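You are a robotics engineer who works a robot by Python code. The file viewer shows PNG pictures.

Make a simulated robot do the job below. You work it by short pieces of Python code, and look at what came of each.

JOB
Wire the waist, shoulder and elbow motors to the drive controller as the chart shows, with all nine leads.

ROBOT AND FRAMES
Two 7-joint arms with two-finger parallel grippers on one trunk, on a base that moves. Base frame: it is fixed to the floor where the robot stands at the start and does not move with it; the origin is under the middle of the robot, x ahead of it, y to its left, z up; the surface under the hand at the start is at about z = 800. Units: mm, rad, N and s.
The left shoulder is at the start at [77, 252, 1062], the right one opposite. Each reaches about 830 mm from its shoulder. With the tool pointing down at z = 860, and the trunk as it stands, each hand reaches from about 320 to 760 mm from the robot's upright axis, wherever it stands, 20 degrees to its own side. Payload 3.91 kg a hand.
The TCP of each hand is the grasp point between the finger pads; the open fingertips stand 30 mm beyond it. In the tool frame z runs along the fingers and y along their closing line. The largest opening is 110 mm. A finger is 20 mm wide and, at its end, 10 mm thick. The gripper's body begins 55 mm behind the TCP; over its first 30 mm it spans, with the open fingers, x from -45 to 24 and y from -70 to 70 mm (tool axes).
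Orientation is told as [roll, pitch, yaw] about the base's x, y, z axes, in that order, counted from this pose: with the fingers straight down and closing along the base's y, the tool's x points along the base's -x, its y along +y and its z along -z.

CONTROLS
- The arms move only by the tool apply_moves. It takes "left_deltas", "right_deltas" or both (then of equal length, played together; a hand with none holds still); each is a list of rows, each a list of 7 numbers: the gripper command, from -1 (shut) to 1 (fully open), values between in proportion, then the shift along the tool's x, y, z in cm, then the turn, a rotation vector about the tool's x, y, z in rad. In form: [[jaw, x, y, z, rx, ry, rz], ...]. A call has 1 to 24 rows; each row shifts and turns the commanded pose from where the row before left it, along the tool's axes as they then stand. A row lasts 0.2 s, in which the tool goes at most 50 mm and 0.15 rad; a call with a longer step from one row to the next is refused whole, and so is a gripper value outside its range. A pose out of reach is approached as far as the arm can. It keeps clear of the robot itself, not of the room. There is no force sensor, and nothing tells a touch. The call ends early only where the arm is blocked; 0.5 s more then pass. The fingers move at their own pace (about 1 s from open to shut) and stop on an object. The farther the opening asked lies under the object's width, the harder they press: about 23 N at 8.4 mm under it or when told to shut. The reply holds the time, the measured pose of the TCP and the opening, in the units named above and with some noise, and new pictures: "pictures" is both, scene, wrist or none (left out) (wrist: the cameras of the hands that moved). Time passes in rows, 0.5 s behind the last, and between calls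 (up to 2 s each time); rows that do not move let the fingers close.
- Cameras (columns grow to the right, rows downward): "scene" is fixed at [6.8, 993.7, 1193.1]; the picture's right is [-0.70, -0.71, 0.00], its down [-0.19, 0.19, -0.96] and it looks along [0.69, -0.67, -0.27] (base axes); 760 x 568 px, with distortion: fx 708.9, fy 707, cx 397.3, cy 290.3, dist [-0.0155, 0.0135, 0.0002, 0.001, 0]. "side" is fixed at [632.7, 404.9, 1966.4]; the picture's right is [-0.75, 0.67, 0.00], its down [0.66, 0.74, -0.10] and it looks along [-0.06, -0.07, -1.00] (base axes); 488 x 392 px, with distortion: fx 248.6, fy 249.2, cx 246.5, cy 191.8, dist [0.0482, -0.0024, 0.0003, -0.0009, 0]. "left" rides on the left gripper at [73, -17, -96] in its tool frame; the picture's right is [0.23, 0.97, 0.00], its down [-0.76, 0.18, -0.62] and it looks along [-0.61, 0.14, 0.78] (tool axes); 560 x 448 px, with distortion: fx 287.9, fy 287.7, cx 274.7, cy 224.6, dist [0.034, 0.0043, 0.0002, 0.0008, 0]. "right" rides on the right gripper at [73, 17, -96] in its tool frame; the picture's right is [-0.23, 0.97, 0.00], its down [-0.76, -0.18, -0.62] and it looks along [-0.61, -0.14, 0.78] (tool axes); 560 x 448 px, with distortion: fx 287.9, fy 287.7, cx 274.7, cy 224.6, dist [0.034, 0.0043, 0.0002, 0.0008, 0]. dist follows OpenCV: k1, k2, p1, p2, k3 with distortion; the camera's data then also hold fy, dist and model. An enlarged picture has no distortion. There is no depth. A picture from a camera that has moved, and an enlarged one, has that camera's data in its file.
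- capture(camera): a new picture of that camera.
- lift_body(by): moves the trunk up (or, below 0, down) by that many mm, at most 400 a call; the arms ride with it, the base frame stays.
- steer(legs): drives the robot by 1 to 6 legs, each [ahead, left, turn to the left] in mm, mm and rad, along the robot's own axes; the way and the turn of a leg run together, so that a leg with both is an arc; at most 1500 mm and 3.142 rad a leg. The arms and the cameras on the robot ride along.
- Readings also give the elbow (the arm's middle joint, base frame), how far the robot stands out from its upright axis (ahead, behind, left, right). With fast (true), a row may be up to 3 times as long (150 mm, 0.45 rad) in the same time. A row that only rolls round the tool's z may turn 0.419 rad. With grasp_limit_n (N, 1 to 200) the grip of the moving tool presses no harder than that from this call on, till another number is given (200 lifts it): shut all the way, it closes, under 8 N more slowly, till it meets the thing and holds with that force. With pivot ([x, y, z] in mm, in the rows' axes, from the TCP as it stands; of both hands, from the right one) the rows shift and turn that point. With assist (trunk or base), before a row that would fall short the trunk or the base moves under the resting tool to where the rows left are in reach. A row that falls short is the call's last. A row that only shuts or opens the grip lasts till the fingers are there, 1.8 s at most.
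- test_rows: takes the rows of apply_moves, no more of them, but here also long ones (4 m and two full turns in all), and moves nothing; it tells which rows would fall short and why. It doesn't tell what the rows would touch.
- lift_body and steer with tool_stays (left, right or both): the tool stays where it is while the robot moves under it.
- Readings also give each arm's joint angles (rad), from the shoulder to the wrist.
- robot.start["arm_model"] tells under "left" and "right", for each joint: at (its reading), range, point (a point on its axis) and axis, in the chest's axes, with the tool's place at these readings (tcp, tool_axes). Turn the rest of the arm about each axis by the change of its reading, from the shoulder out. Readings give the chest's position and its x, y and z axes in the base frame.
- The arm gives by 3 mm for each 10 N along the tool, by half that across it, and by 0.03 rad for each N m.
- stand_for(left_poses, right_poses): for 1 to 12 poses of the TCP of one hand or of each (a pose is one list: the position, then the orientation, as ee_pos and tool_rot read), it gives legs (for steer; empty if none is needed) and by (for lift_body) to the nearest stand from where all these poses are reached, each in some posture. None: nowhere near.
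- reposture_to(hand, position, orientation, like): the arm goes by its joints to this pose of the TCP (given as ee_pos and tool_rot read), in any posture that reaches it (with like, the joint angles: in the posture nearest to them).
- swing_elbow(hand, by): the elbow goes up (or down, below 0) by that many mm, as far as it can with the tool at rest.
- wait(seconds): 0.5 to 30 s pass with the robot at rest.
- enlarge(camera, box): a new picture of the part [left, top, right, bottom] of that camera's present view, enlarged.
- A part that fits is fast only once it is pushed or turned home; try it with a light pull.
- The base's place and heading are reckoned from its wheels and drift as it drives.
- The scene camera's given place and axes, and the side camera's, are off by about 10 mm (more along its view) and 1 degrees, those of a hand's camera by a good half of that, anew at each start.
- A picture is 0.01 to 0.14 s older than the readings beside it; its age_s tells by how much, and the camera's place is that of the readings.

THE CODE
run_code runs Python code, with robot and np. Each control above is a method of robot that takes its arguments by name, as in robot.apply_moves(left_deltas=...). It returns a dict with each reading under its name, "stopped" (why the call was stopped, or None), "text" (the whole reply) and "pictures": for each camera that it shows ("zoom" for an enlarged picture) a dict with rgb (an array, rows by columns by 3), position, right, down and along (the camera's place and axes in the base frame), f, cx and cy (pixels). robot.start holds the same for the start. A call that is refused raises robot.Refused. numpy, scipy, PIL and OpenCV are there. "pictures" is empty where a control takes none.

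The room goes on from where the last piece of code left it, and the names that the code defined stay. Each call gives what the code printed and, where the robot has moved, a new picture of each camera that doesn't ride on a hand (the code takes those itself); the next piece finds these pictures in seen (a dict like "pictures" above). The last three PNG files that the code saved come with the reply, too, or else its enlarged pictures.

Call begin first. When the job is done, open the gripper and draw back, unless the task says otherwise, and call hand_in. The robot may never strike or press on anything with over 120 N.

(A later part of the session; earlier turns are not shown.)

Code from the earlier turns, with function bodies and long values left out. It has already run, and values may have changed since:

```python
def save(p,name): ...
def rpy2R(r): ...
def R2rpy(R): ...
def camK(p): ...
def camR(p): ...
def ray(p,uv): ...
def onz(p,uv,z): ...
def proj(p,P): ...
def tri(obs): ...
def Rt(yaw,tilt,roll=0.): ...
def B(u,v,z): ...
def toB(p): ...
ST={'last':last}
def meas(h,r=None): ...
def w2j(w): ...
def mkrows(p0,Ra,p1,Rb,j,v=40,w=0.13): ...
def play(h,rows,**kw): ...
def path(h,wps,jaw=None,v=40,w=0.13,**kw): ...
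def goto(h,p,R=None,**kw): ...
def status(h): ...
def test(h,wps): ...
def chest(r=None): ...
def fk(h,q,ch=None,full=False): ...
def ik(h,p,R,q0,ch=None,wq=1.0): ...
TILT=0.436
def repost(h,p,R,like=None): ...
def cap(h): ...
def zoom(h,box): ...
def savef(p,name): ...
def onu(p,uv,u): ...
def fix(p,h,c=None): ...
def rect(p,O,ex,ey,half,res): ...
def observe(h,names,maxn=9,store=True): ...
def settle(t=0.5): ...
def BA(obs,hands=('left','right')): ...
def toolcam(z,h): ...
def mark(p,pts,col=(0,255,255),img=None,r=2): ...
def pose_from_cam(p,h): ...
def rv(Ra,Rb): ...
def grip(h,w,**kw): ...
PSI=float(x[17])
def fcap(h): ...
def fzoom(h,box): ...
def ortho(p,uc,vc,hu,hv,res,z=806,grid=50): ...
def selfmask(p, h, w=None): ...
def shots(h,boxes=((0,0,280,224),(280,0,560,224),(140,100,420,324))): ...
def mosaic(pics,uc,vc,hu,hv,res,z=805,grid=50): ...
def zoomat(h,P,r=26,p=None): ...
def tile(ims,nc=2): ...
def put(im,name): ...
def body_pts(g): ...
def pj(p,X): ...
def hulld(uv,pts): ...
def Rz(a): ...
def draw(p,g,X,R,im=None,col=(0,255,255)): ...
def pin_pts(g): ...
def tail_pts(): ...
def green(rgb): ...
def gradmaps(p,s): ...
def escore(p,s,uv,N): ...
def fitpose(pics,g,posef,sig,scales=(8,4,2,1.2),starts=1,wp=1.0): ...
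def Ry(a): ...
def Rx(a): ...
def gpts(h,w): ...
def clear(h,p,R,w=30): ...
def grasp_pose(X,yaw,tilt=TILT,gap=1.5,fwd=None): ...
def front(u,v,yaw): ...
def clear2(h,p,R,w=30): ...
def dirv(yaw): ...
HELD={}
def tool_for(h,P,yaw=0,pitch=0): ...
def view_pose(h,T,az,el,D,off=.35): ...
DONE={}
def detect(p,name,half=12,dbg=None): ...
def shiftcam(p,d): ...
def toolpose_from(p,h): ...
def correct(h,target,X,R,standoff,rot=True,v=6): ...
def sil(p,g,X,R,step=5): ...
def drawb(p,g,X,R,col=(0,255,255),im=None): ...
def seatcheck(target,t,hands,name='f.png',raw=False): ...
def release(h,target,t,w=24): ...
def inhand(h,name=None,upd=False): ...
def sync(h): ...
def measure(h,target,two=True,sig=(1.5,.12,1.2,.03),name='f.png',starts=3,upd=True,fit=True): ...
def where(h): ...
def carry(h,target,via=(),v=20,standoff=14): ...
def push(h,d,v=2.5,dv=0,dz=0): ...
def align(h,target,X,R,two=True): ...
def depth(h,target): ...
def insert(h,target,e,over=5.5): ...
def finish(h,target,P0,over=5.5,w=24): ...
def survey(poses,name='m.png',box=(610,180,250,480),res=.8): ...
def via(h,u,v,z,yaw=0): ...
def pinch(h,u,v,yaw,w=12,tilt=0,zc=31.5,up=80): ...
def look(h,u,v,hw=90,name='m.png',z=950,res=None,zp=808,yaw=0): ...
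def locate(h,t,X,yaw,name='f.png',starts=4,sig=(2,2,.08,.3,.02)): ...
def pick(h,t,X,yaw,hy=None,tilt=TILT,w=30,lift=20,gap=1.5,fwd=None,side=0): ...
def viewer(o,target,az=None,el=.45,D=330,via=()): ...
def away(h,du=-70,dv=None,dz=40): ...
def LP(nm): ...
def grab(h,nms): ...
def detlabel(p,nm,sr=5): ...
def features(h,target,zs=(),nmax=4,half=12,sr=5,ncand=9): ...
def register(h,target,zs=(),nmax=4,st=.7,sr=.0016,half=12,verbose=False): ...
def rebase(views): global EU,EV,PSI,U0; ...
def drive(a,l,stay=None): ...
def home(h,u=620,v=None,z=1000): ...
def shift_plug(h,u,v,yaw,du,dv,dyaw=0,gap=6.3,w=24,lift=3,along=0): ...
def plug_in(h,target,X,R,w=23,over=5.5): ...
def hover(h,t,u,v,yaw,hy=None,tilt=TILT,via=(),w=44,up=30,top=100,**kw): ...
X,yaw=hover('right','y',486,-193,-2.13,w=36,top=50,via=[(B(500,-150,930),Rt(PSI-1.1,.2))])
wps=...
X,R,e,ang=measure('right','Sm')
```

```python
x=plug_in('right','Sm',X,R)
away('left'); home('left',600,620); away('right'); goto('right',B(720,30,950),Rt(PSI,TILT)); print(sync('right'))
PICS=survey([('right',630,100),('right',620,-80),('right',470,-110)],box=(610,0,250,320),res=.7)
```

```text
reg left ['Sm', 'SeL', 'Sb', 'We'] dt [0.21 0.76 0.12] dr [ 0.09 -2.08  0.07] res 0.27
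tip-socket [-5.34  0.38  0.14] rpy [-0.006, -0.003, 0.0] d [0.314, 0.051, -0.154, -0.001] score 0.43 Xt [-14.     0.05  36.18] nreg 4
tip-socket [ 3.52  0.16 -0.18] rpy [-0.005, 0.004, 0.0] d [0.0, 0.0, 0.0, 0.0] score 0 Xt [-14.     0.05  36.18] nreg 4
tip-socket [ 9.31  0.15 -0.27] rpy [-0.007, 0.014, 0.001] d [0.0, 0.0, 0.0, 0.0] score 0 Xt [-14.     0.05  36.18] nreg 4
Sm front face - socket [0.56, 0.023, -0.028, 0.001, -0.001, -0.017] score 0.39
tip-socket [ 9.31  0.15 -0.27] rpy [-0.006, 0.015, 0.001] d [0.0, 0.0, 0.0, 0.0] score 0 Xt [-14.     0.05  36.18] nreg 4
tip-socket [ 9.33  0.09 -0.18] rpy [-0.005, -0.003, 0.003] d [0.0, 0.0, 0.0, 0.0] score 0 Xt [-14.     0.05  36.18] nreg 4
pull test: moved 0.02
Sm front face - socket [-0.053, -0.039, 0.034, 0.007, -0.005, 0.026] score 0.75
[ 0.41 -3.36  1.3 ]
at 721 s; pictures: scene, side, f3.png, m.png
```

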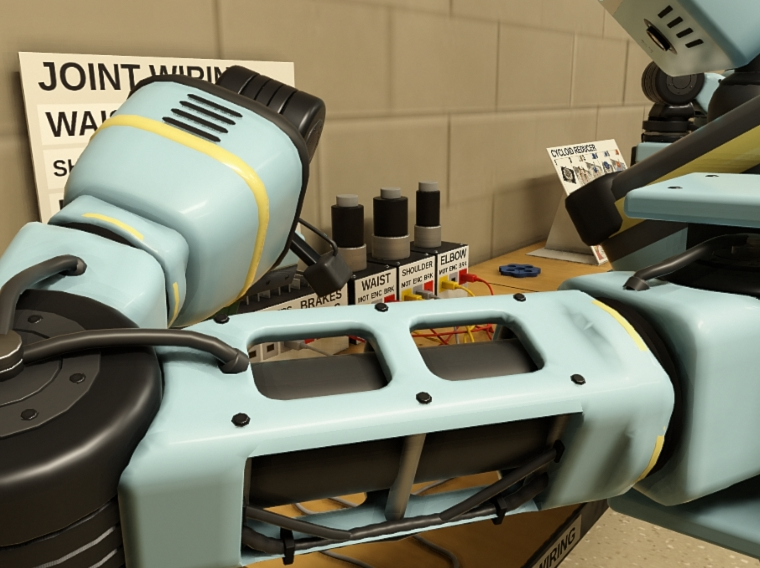

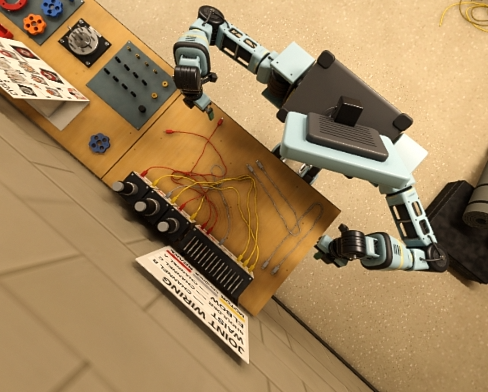

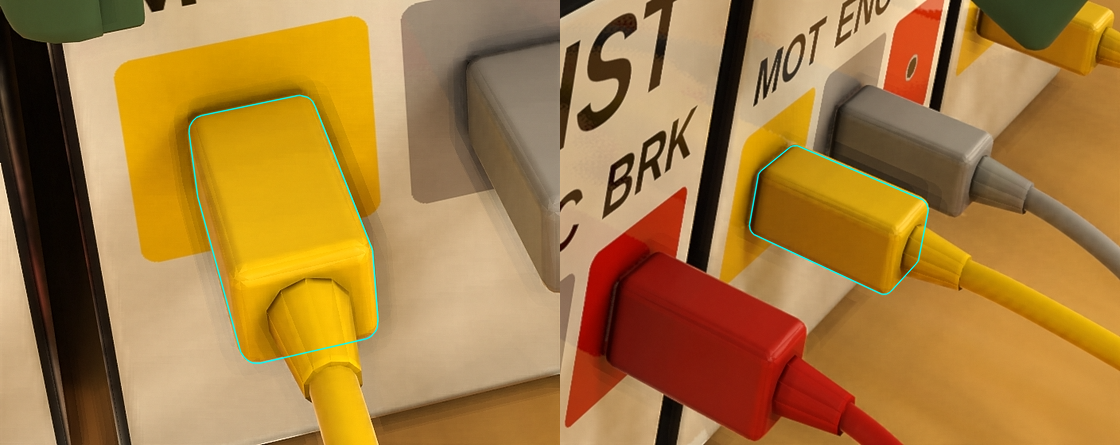

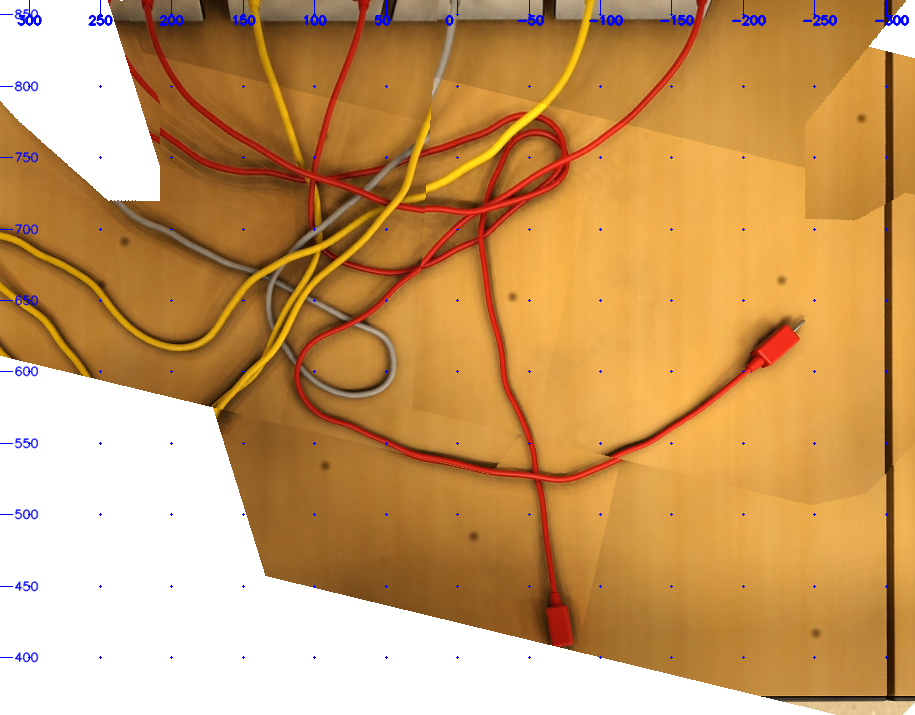

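```python
X,yaw=hover('right','r',619,-218,-.8,w=36); assert ST['sc']>.5
pick('right','r',X,yaw)
wps=[via('right',620,-190,885,-.7),via('right',660,-50,960,-.4),via('right',710,110,975,0),via('right',750,230,925,.3),via('right',785,265,885,.15)]
carry('right','Ab',via=wps,v=18)
viewer('left','Ab',el=.5)
X,R,e,ang=measure('right','Ab'); status('right')
```

```text
right uvz [ 611.07 -208.41  863.3 ] err [ 1.29  0.09 -0.62] rot err [0.0, 0.0, -0.0039] w 36.3 q [1.936, 1.463, -1.452, 1.894, 1.11, -1.368, 1.281] elb [ 262.76 -248.71 1055.1 ]
r plug front [ 623.65 -231.24  807.3 ] yaw -0.851 d [-5.109, -3.195, -0.051, 0.005, 0.005] score 0.72
err [ 0.56  1.12 -1.09] [-0.38  1.19  1.74]
r width 13.9 13.9 Xt [-14.53   0.    38.38]
 reg left ['Ab', 'AbL', 'BbL', 'CeL'] dt [ 0.45  1.15 -0.39] dr [ 2.79 -3.91  0.86] res 0.27
tip-socket [-10.82   0.73   2.59] rpy [0.001, -0.007, -0.007] d [1.032, -0.033, 0.182, -0.006] score 0.49 Xt [-15.54  -0.03  38.65] nreg 4
right uvz [791.93 269.03 881.3 ] err [0.41 1.45 2.12] rot err [0.0013, -0.0029, -0.0035] w 13.9 q [2.03, 0.258, -1.422, 1.314, 1.063, -1.436, 1.047] elb [ 530.06   21.04 1029.7 ]
at 741 s; pictures: scene, side, f1.png, f.png
```

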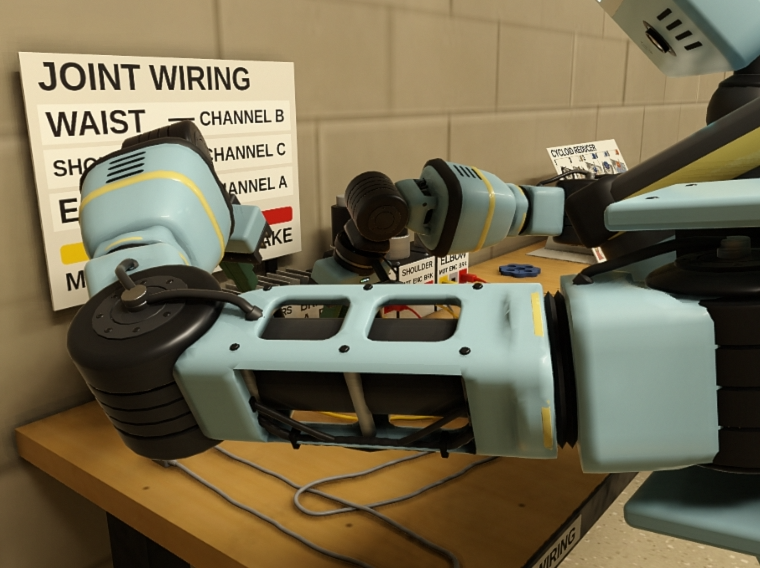

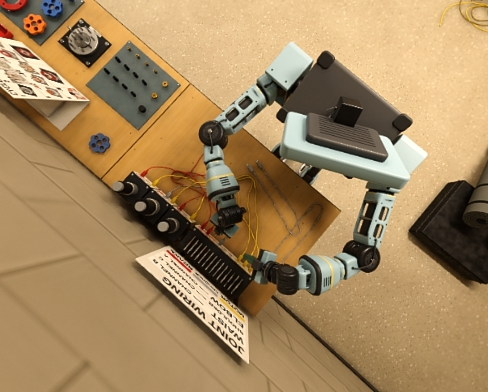

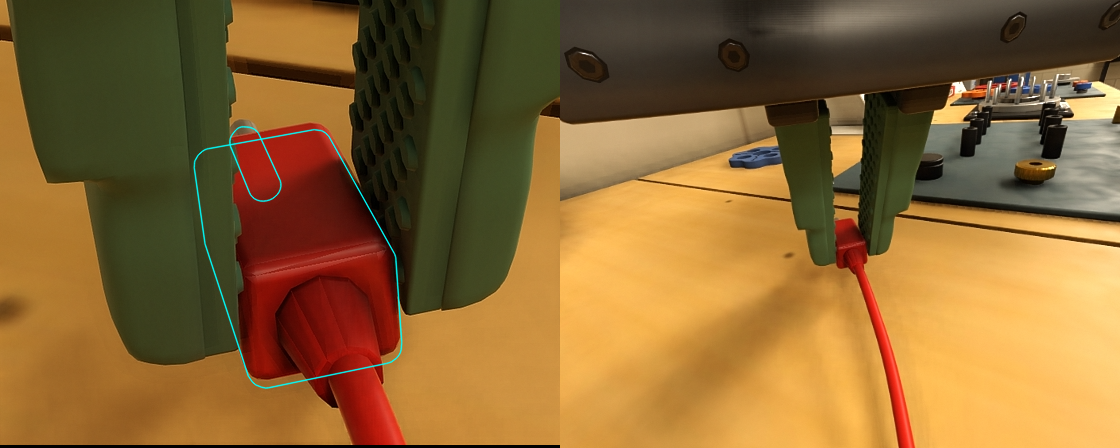

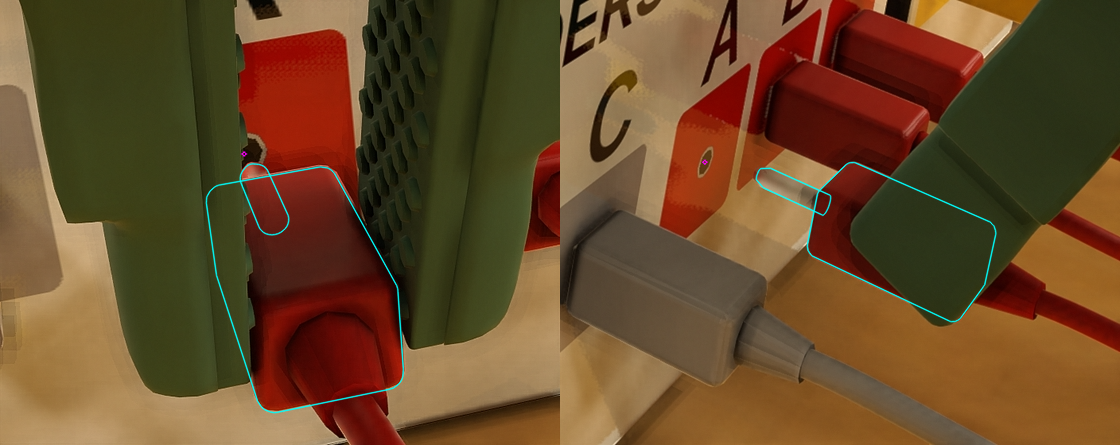

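```python
x=plug_in('right','Ab',X,R)
away('left'); home('left',600,620); status('left'); away('right')
PICS=survey([('right',630,130),('right',620,-80),('right',470,-110)],box=(610,0,250,320),res=.7)
```

```text
reg left ['Ab', 'AbL', 'BbL', 'CeL'] dt [ 0.36  1.31 -0.35] dr [ 3.   -4.03  1.  ] res 0.32
tip-socket [-3.96 -0.16  0.71] rpy [0.008, -0.002, 0.001] d [0.353, 0.002, 0.015, 0.001] score 0.52 Xt [-15.87   0.    38.79] nreg 4
 reg left ['Ab', 'AbL', 'BbL', 'CeL'] dt [ 0.39  1.28 -0.31] dr [ 2.93 -3.91  0.95] res 0.29
tip-socket [-4.89 -0.05 -0.49] rpy [0.002, 0.004, 0.0] d [-0.061, -0.049, 0.032, 0.001] score 0.52 Xt [-15.83  -0.05  38.73] nreg 4
tip-socket [3.37 0.24 0.27] rpy [0.001, 0.009, -0.003] d [0.0, 0.0, 0.0, 0.0] score 0 Xt [-15.83  -0.05  38.73] nreg 4
tip-socket [13.07  0.19  0.17] rpy [0.002, 0.014, 0.002] d [0.0, 0.0, 0.0, 0.0] score 0 Xt [-15.83  -0.05  38.73] nreg 4
Ab front face - socket [0.55, -0.353, 0.216, 0.004, -0.017, -0.017] score 0.48
tip-socket [13.08  0.19  0.17] rpy [0.002, 0.014, 0.002] d [0.0, 0.0, 0.0, 0.0] score 0 Xt [-15.83  -0.05  38.73] nreg 4
tip-socket [13.08  0.15  0.25] rpy [0.004, -0.004, 0.002] d [0.0, 0.0, 0.0, 0.0] score 0 Xt [-15.83  -0.05  38.73] nreg 4
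pull test: moved -0.0
Ab front face - socket [-0.033, 0.032, 0.1, 0.006, 0.003, 0.038] score 0.78
left uvz [ 600.36  620.01 1001.6 ] err [0.36 0.01 1.6 ] rot err [-0.0015, -0.0022, -0.0048] w 0.0 q [2.152, 1.138, -1.176, 2.236, 1.435, -1.682, 1.061] elb [ 375.04  874.11 1068.  ]
at 765 s; pictures: scene, side, f3.png, m.png
```

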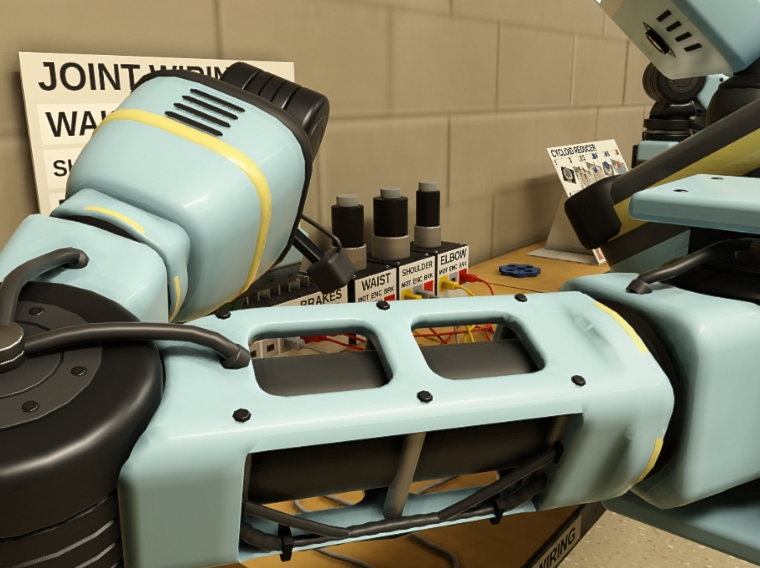

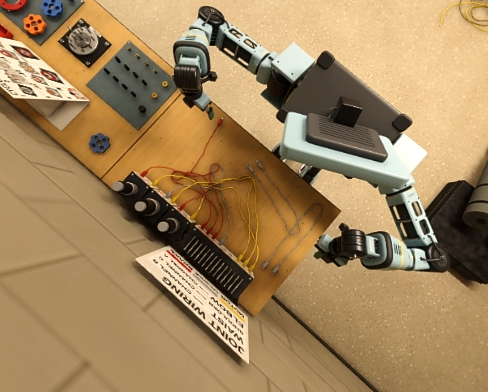

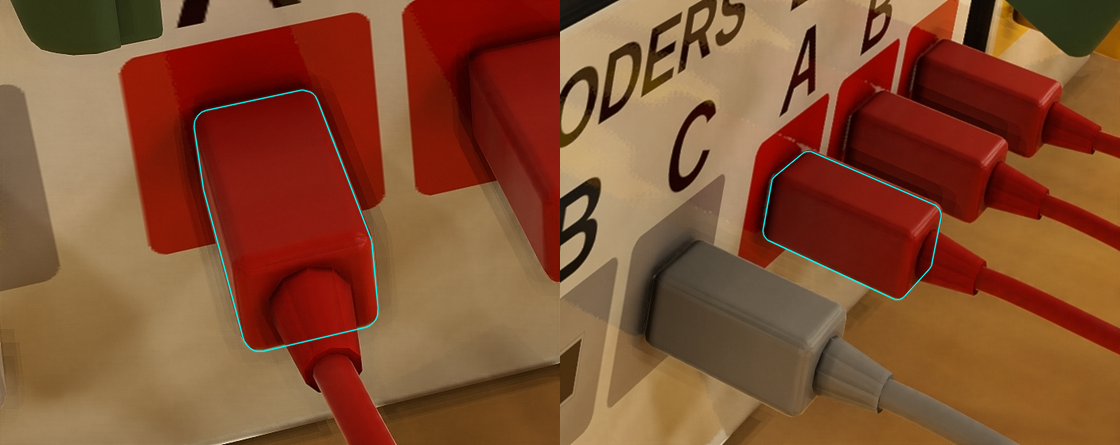

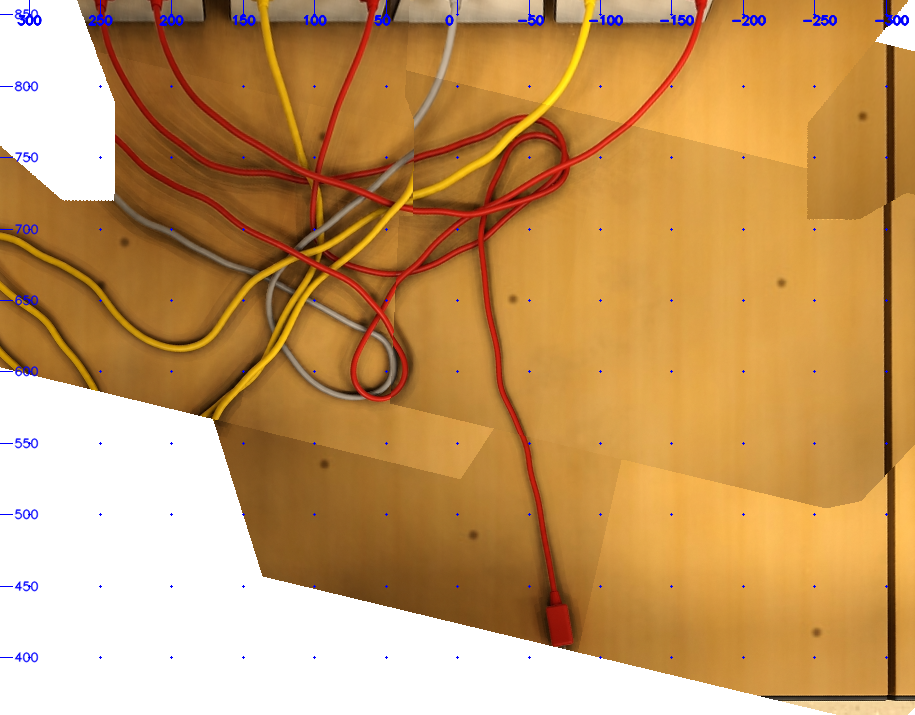

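```python
X,yaw=hover('right','r',425,-70,-3.0,w=36,top=45,via=[(B(500,-100,920),Rt(PSI+1.2,.2)),(B(470,-80,890),Rt(PSI+2.4,.3))]); assert ST['sc']>.5
pick('right','r',X,yaw)
wps=[via('right',445,-35,862,2.9),via('right',520,30,900,2.1),via('right',620,45,920,1.3),via('right',720,0,915,.4),via('right',785,-41,888,0)]
carry('right','Sb',via=wps,v=15)
viewer('left','Sb',el=.5,via=[(B(640,380,1030),Rt(PSI-.8,.5))])
X,R,e,ang=measure('right','Sb'); status('right')
```

```text
right uvz [440.45 -64.43 864.5 ] err [2.34 3.7  0.58] rot err [0.0023, -0.0014, 0.0003] w 36.1 q [2.103, 1.426, -1.604, 2.201, 1.789, -1.868, -2.485] elb [ 277.45 -246.74 1055.7 ]
r plug front [408.42 -73.97 807.34] yaw -2.977 d [-2.722, -1.996, 0.023, 0.037, 0.003] score 0.79
err [0.46 3.15 0.55] [ 0.99  1.25 -0.76]
r width 14.4 14.3 Xt [-15.62   0.    36.13]
tip-socket [-12.03   0.85   0.28] rpy [0.004, -0.0, -0.001] d [0.172, -0.011, -0.819, -0.003] score 0.46 Xt [-15.43  -0.01  36.95] nreg 4
right uvz [793.06 -40.25 877.9 ] err [1.57 0.55 1.06] rot err [0.0028, -0.0006, -0.0016] w 14.3 q [2.136, 0.901, -1.611, 1.419, 1.353, -1.155, 0.562] elb [ 429.82 -164.31 1060.7 ]
at 792 s; pictures: scene, side, f1.png, f.png
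```

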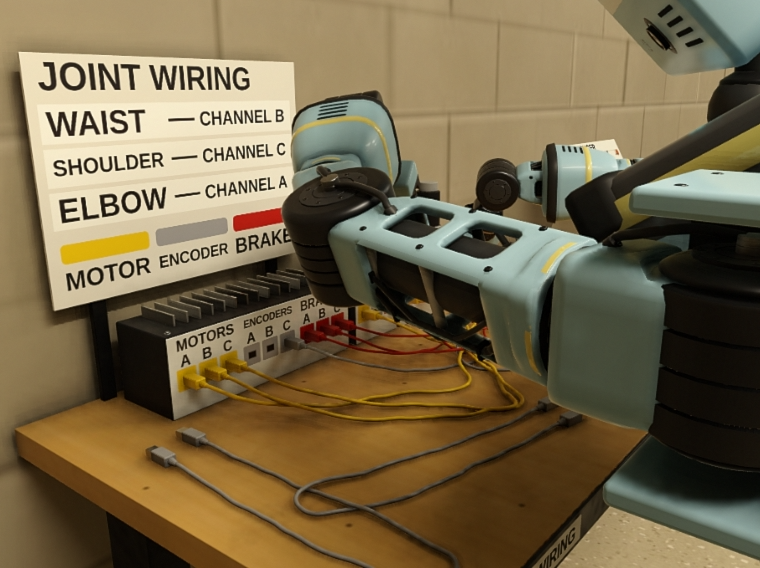

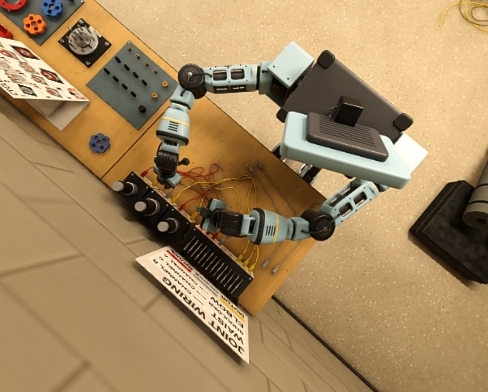

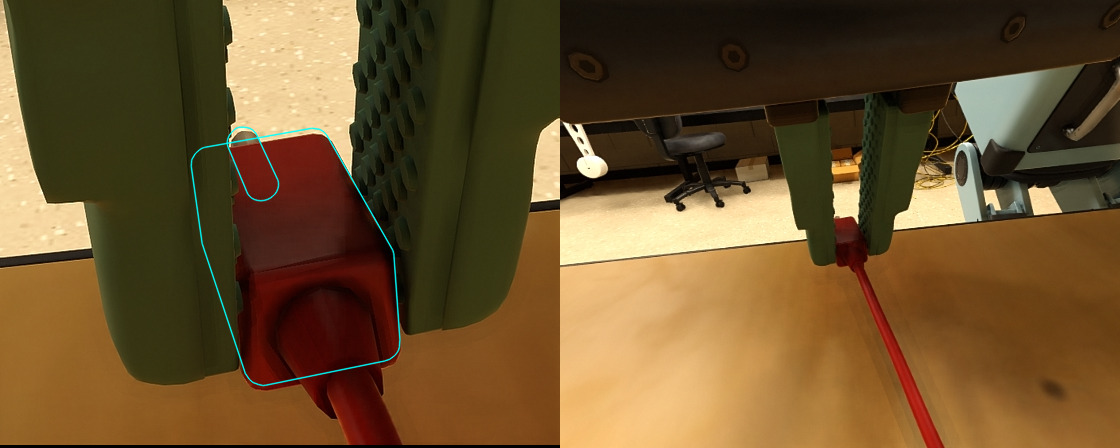

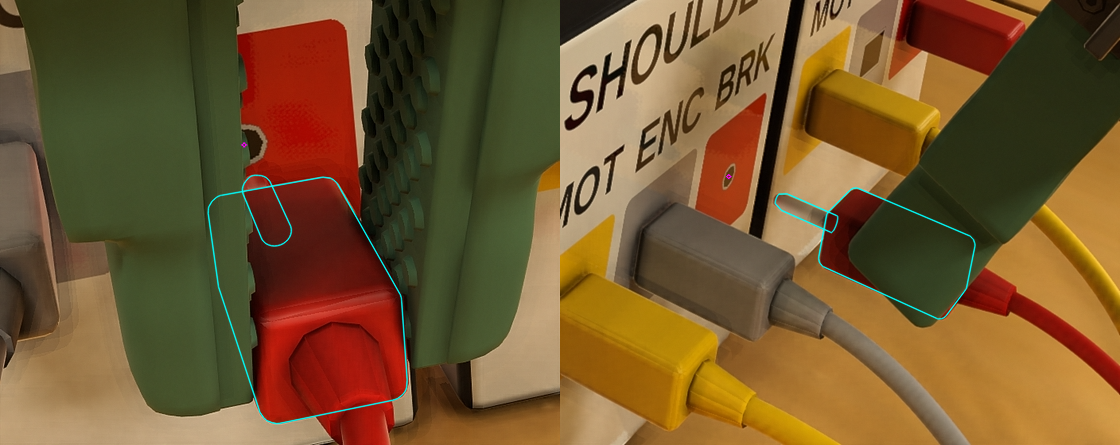

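```python
x=plug_in('right','Sb',X,R)
away('left'); away('right'); goto('left',B(640,420,1020),Rt(PSI,0))
PICS=survey([('right',630,30),('right',490,90),('left',640,420),('left',530,400),('left',500,600)])
```

```text
tip-socket [-5.27 -0.08  1.06] rpy [0.004, -0.005, -0.001] d [-0.108, -0.006, 0.114, -0.0] score 0.49 Xt [-15.38  -0.01  36.8 ] nreg 4
 reg left ['Sb', 'SbL', 'EmL', 'Ee'] dt [-0.08  0.6  -0.35] dr [ 1.51 -3.18  0.08] res 0.25
tip-socket [-4.39  0.43  0.35] rpy [0.004, -0.003, -0.001] d [0.062, -0.034, -0.051, -0.0] score 0.49 Xt [-15.41  -0.03  36.87] nreg 4
tip-socket [ 3.71 -0.34  0.12] rpy [0.006, -0.002, 0.003] d [0.0, 0.0, 0.0, 0.0] score 0 Xt [-15.41  -0.03  36.87] nreg 3
tip-socket [13.44 -0.19  0.02] rpy [0.004, 0.005, -0.001] d [0.0, 0.0, 0.0, 0.0] score 0 Xt [-15.41  -0.03  36.87] nreg 4
Sb front face - socket [0.494, -0.359, -0.081, 0.002, -0.006, -0.016] score 0.44
tip-socket [13.44 -0.19  0.01] rpy [0.004, 0.005, -0.001] d [0.0, 0.0, 0.0, 0.0] score 0 Xt [-15.41  -0.03  36.87] nreg 4
tip-socket [13.36 -0.21  0.13] rpy [0.004, -0.009, -0.0] d [0.0, 0.0, 0.0, 0.0] score 0 Xt [-15.41  -0.03  36.87] nreg 4
pull test: moved -0.08
Sb front face - socket [0.18, 0.032, 0.271, -0.003, 0.008, 0.036] score 0.82
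at 820 s; pictures: scene, side, f3.png, m.png
```

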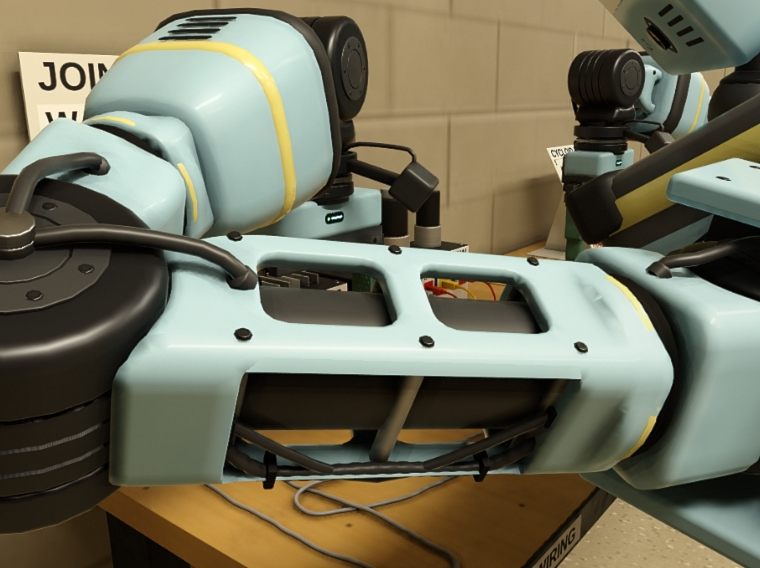

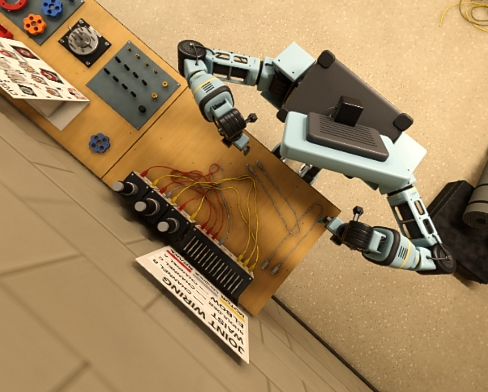

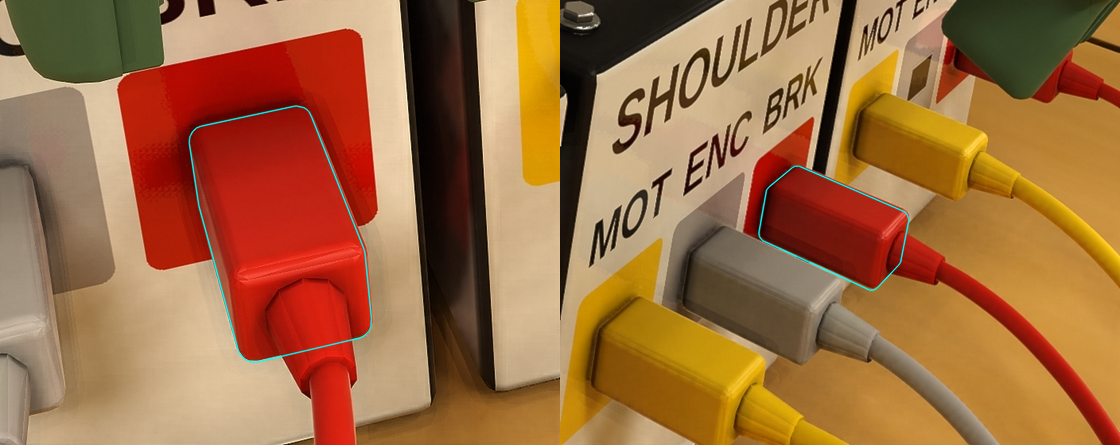

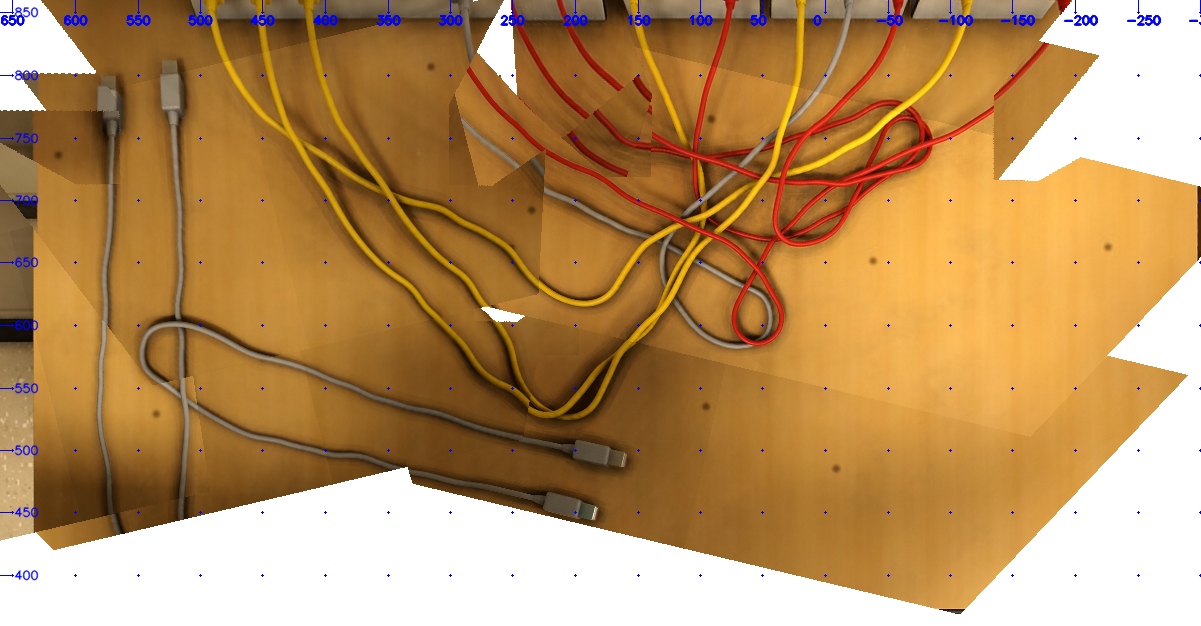

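```python
goto('right',B(620,60,1000),Rt(PSI,TILT)); goto('left',B(620,600,1000),Rt(PSI,TILT))
drive(0,-200)
rebase([('left','Ae',(B(720,380,960),Rt(PSI,.55))),('right','We',(B(720,70,960),Rt(PSI,.55))),('right','Ee',(B(720,-120,960),Rt(PSI,.55)))])
home('right',620,-130); status('left'); status('right'); print(toB(chest()[0]))
X,yaw=hover('left','g',786,522,.04,w=36); assert ST['sc']>.45
pick('left','g',X,yaw)
```

```text
base [107.5, 153.4, 0.125] None
rebase [7, 7, 6] [-0.9011, 5.4683, 0.0012] max res 1.6
PSI 0.1341 Wm [847.92 143.23 850.59]
left uvz [720.33 381.79 958.5 ] err [-0.14  2.68 -1.5 ] rot err [0.0028, -0.0016, -0.0023] w 109.8 q [2.142, 0.897, -1.422, 1.906, 1.159, -1.428, 1.023] elb [ 439.01  626.31 1074.  ]
right uvz [ 619.95 -130.28  999.3 ] err [-0.05 -0.28 -0.7 ] rot err [0.0034, -0.0046, 0.0021] w 109.7 q [2.227, 1.03, -1.335, 2.157, 1.396, -1.609, 1.093] elb [ 388.92 -387.09 1093.6 ]
[ 184.59  134.82 1077.4 ]
left uvz [772.47 524.4  863.7 ] err [-0.3   2.93 -0.22] rot err [0.0005, -0.003, 0.0019] w 36.8 q [1.988, 1.0, -1.461, 1.517, 1.248, -1.194, 0.616] elb [ 411.93  649.95 1041.9 ]
g plug front [795.65 526.07 807.65] yaw 0.037 d [-4.344, 3.515, -0.003, 0.348, 0.012] score 0.63
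err [0.15 0.6  0.21] [ 0.42 -0.02  1.58]
g width 14.0 14.0 Xt [-13.18   0.    37.58]
at 841 s; pictures: scene, side, f.png, f1.png
```

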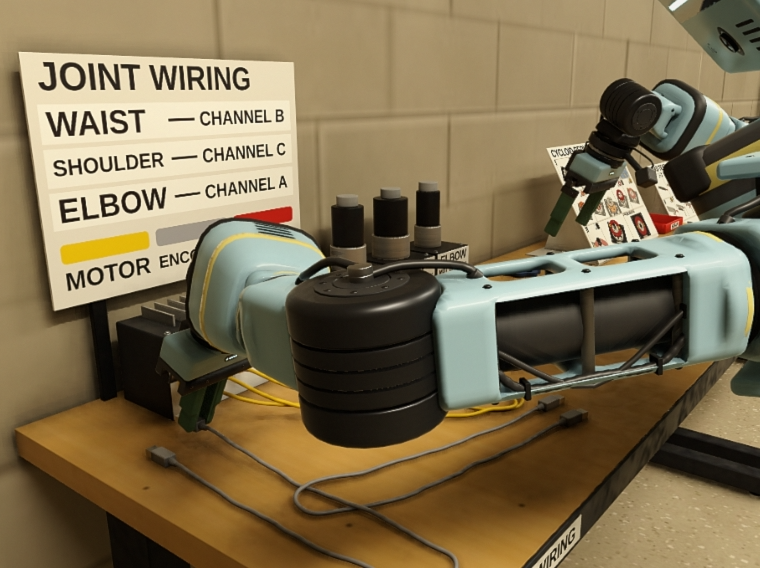

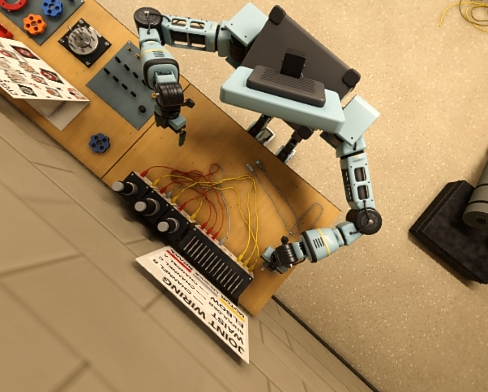

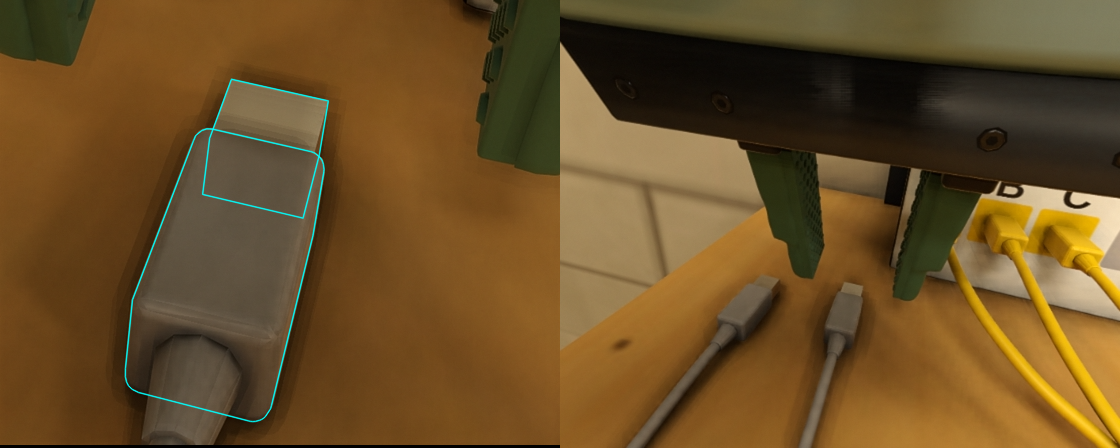

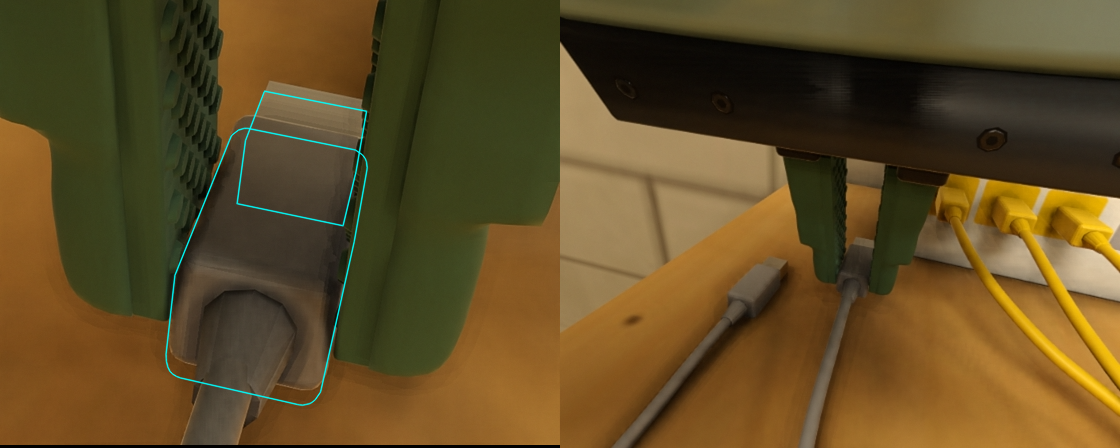

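```python
path('left',[via('left',775,525,890,0),via('left',750,440,910,-.6),via('left',740,320,915,-.9)],v=12,w=.08); a=zoom('side',[160,120,350,310])['rgb']
path('left',[via('left',745,200,910,-.9),via('left',765,125,900,-.6)],v=12,w=.08); b=zoom('side',[160,120,350,310])['rgb']
put(tile([a,b]),'f.png'); status('left')
```

```text
left uvz [742.38 142.9  928.4 ] err [ 0.34  2.19 -0.1 ] rot err [0.0008, -0.0004, 0.0073] w 14.0 q [2.136, 0.316, -1.454, 1.485, 1.319, -1.325, 0.604] elb [ 531.18  459.18 1063.7 ]
at 850 s; pictures: scene, side, f.png
```

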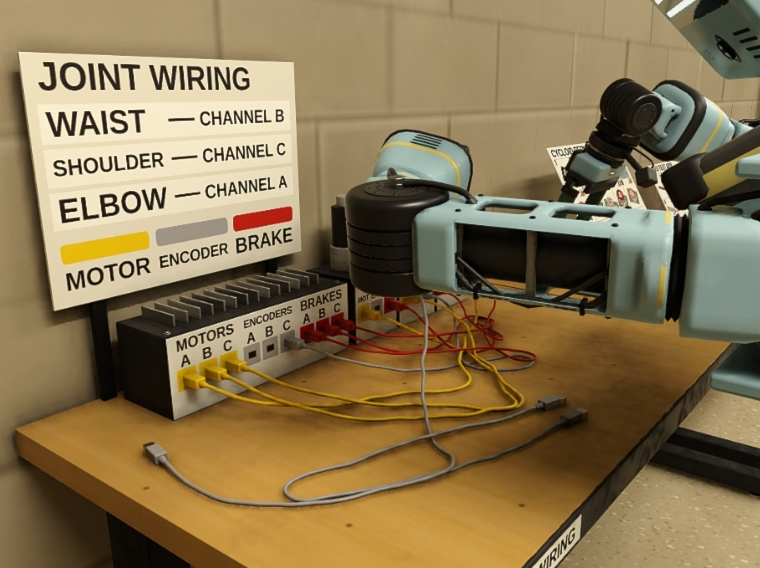

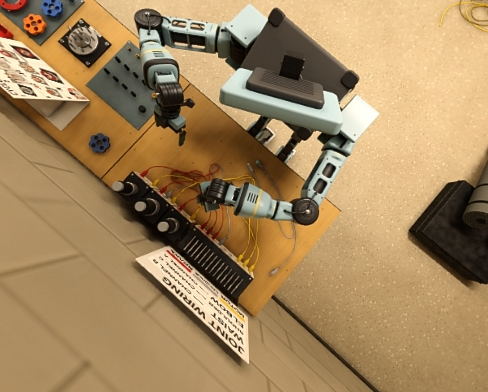

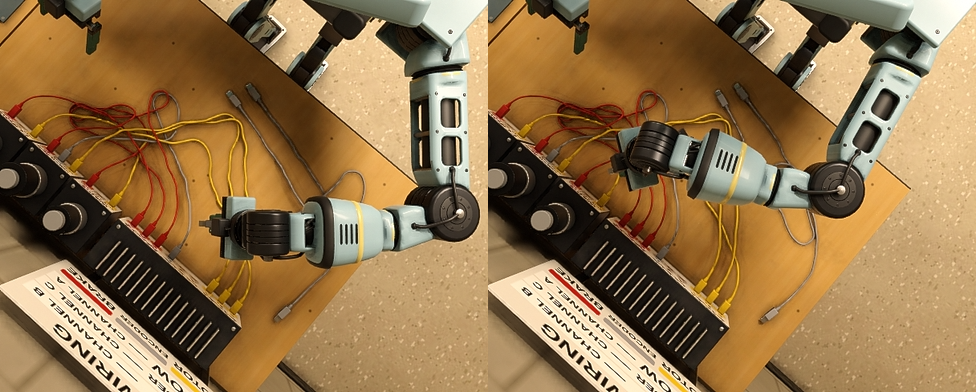

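```python
print(sorted(DONE), list(HELD)); settle(); status('left'); status('right')
assert 'left' in HELD and 13<ST['last']['left_width']<15
carry('left','We',via=[via('left',778,108,888,-.1)],v=10)
viewer('right','We',el=.5,via=[(B(660,-120,1020),Rt(PSI+.6,.6))])
X,R,e,ang=measure('left','We'); status('left')
```

```text
['Ab', 'Am', 'Bb', 'Bm', 'Cb', 'Ce', 'Cm', 'Eb', 'Em', 'Sb', 'Se', 'Sm', 'Wb', 'Wm'] ['left']
left uvz [742.1  143.04 928.6 ] err [0.05 2.33 0.1 ] rot err [-0.0, -0.0, 0.0039] w 14.0 q [2.136, 0.318, -1.454, 1.487, 1.321, -1.325, 0.602] elb [ 531.18  459.18 1063.7 ]
right uvz [ 620.19 -129.21  998.8 ] err [ 0.19  0.79 -1.2 ] rot err [0.0049, -0.0024, 0.002] w 109.7 q [2.241, 1.026, -1.323, 2.15, 1.41, -1.623, 1.089] elb [ 391.48 -390.57 1089.6 ]
tip-socket [-12.81   2.01   0.62] rpy [0.002, -0.007, 0.0] d [1.674, -0.042, 0.452, -0.005] score 0.43 Xt [-14.89  -0.04  37.88] nreg 4
left uvz [792.4  112.03 877.8 ] err [-0.7   1.73 -1.31] rot err [0.0031, -0.0026, 0.0021] w 14.0 q [2.098, 0.042, -1.55, 1.103, 1.14, -1.37, 1.112] elb [ 539.5   367.55 1051.3 ]
at 857 s; pictures: scene, side, f.png
```

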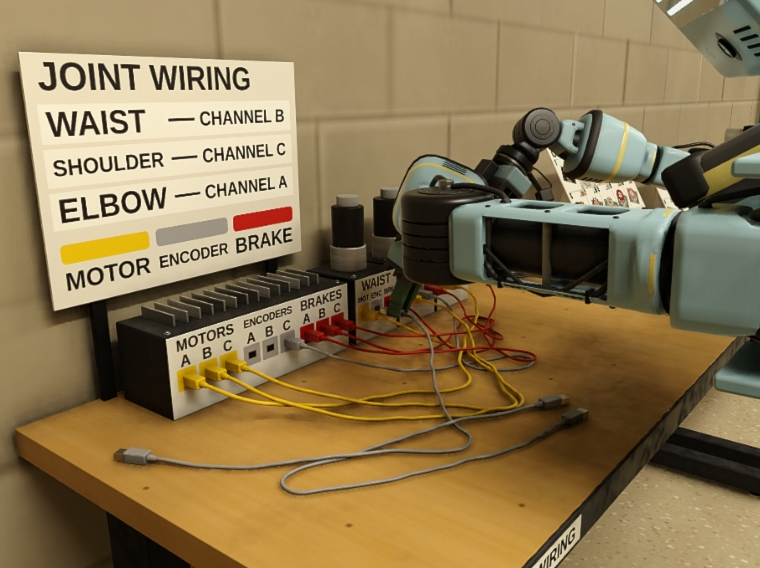

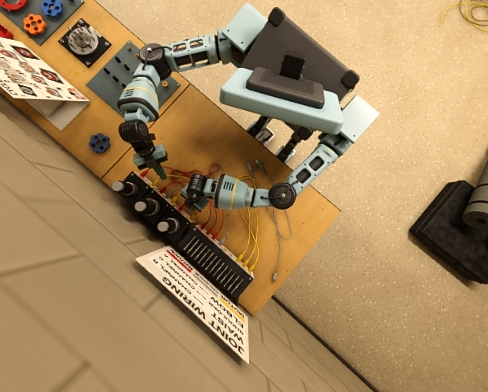

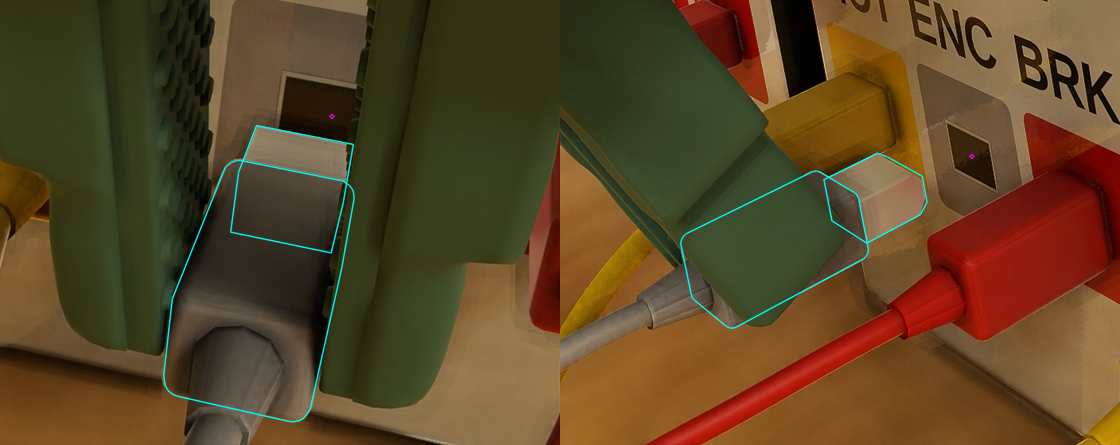

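```python
x=plug_in('left','We',X,R,w=22)
away('right'); home('right',620,-130); away('left')
PICS=survey([('left',650,250),('left',490,280),('left',520,480),('left',670,540)],box=(610,360,250,320),res=.7)
```

```text
tip-socket [-5.16  0.01  0.33] rpy [-0.003, 0.001, -0.001] d [-0.056, 0.01, 0.009, 0.0] score 0.4 Xt [-14.84   0.01  37.85] nreg 4
tip-socket [ 3.95 -0.05  0.  ] rpy [-0.002, 0.004, -0.001] d [0.0, 0.0, 0.0, 0.0] score 0 Xt [-14.84   0.01  37.85] nreg 4
tip-socket [13.03 -0.16 -0.13] rpy [0.001, 0.015, 0.001] d [0.0, 0.0, 0.0, 0.0] score 0 Xt [-14.84   0.01  37.85] nreg 4
We front face - socket [1.552, 0.223, -0.382, -0.021, 0.021, 0.02] score 0.28
tip-socket [13.03 -0.17 -0.13] rpy [0.001, 0.016, 0.001] d [0.0, 0.0, 0.0, 0.0] score 0 Xt [-14.84   0.01  37.85] nreg 4
tip-socket [13.11 -0.18 -0.  ] rpy [-0.003, 0.002, -0.0] d [0.0, 0.0, 0.0, 0.0] score 0 Xt [-14.84   0.01  37.85] nreg 4
pull test: moved 0.08
We front face - socket [-0.568, -0.285, 0.252, 0.028, -0.003, -0.026] score 0.53
at 881 s; pictures: scene, side, f3.png, m.png
```

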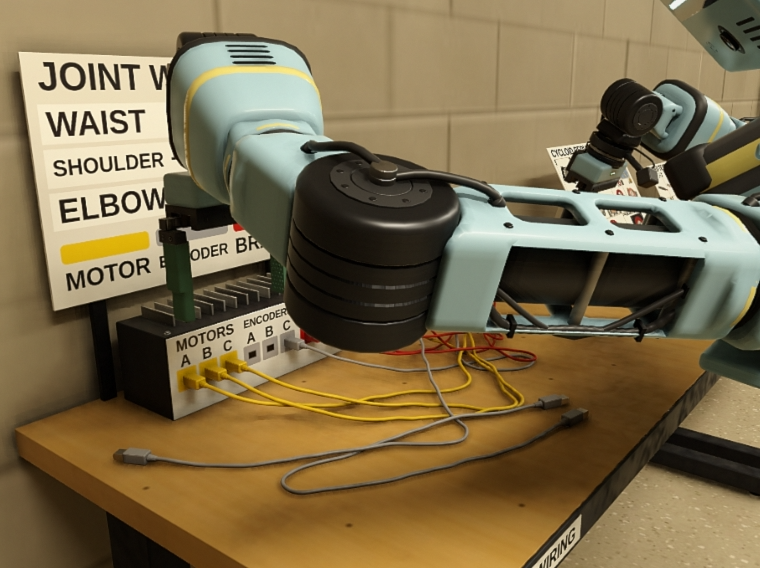

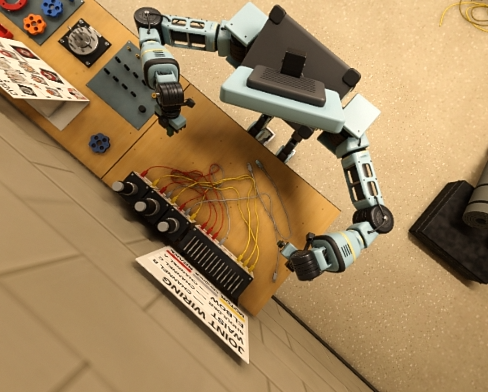

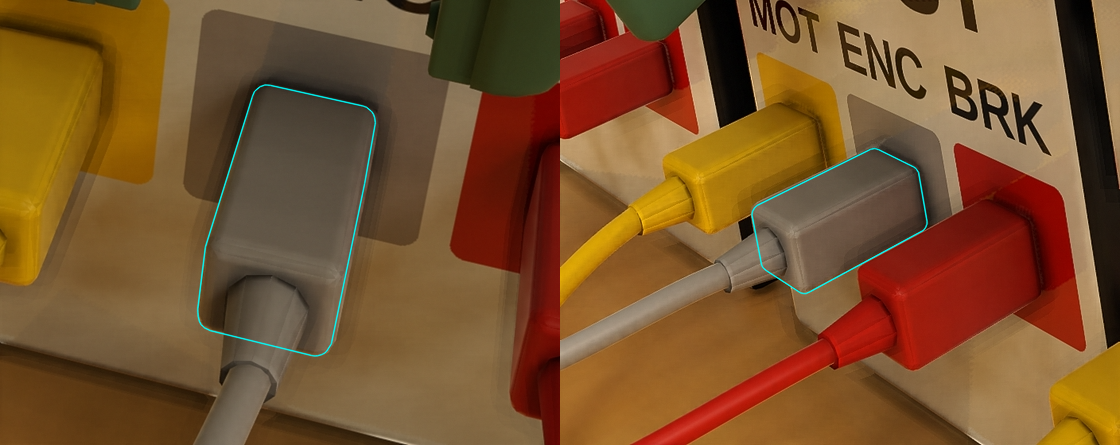

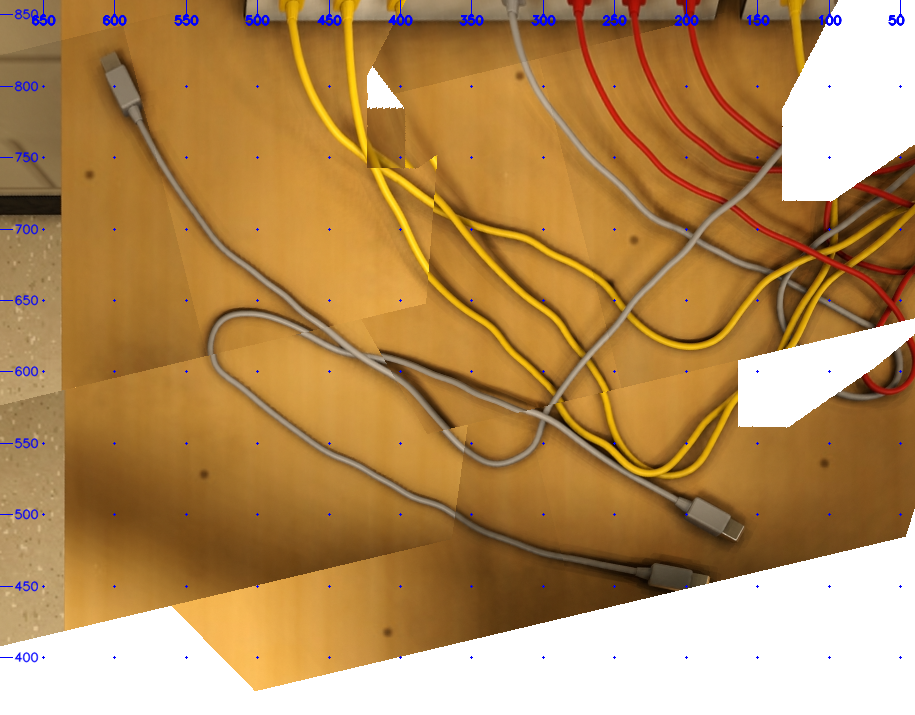

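```python
X,yaw=hover('left','g',796,595,.47,w=36); assert ST['sc']>.45
pick('left','g',X,yaw); assert ST['last']['left_width']>13.4
wps=[via('left',790,580,890,.3),via('left',765,480,915,0),via('left',765,380,910,-.1),via('left',785,344,885,0)]
carry('left','Be',via=wps,v=14)
viewer('right','Be',el=.5,via=[(B(660,20,1020),Rt(PSI+.6,.6))])
X,R,e,ang=measure('left','Be'); status('left')
```

```text
left uvz [783.54 590.71 862.2 ] err [-0.66  1.71 -1.72] rot err [-0.0004, 0.0022, 0.0043] w 36.5 q [1.963, 0.977, -1.398, 1.367, 1.134, -1.309, 0.908] elb [ 416.74  643.75 1033.7 ]
g plug front [807.63 597.68 807.77] yaw 0.452 d [-0.856, -3.657, -0.018, 0.47, 0.011] score 0.65
err [-1.05  1.35  0.73] [0.4  0.2  0.57]
g width 14.4 14.3 Xt [-13.58   0.    36.65]
tip-socket [-12.84   2.17   1.33] rpy [0.001, 0.001, 0.0] d [1.043, 0.01, -0.43, 0.005] score 0.37 Xt [-14.34   0.01  37.48] nreg 4
left uvz [791.41 346.97 878.7 ] err [-1.72  1.9   0.72] rot err [0.0003, -0.002, -0.0011] w 14.3 q [2.014, 0.644, -1.436, 1.501, 1.136, -1.346, 0.888] elb [ 490.22  561.68 1038.  ]
at 899 s; pictures: scene, side, f1.png, f.png
```

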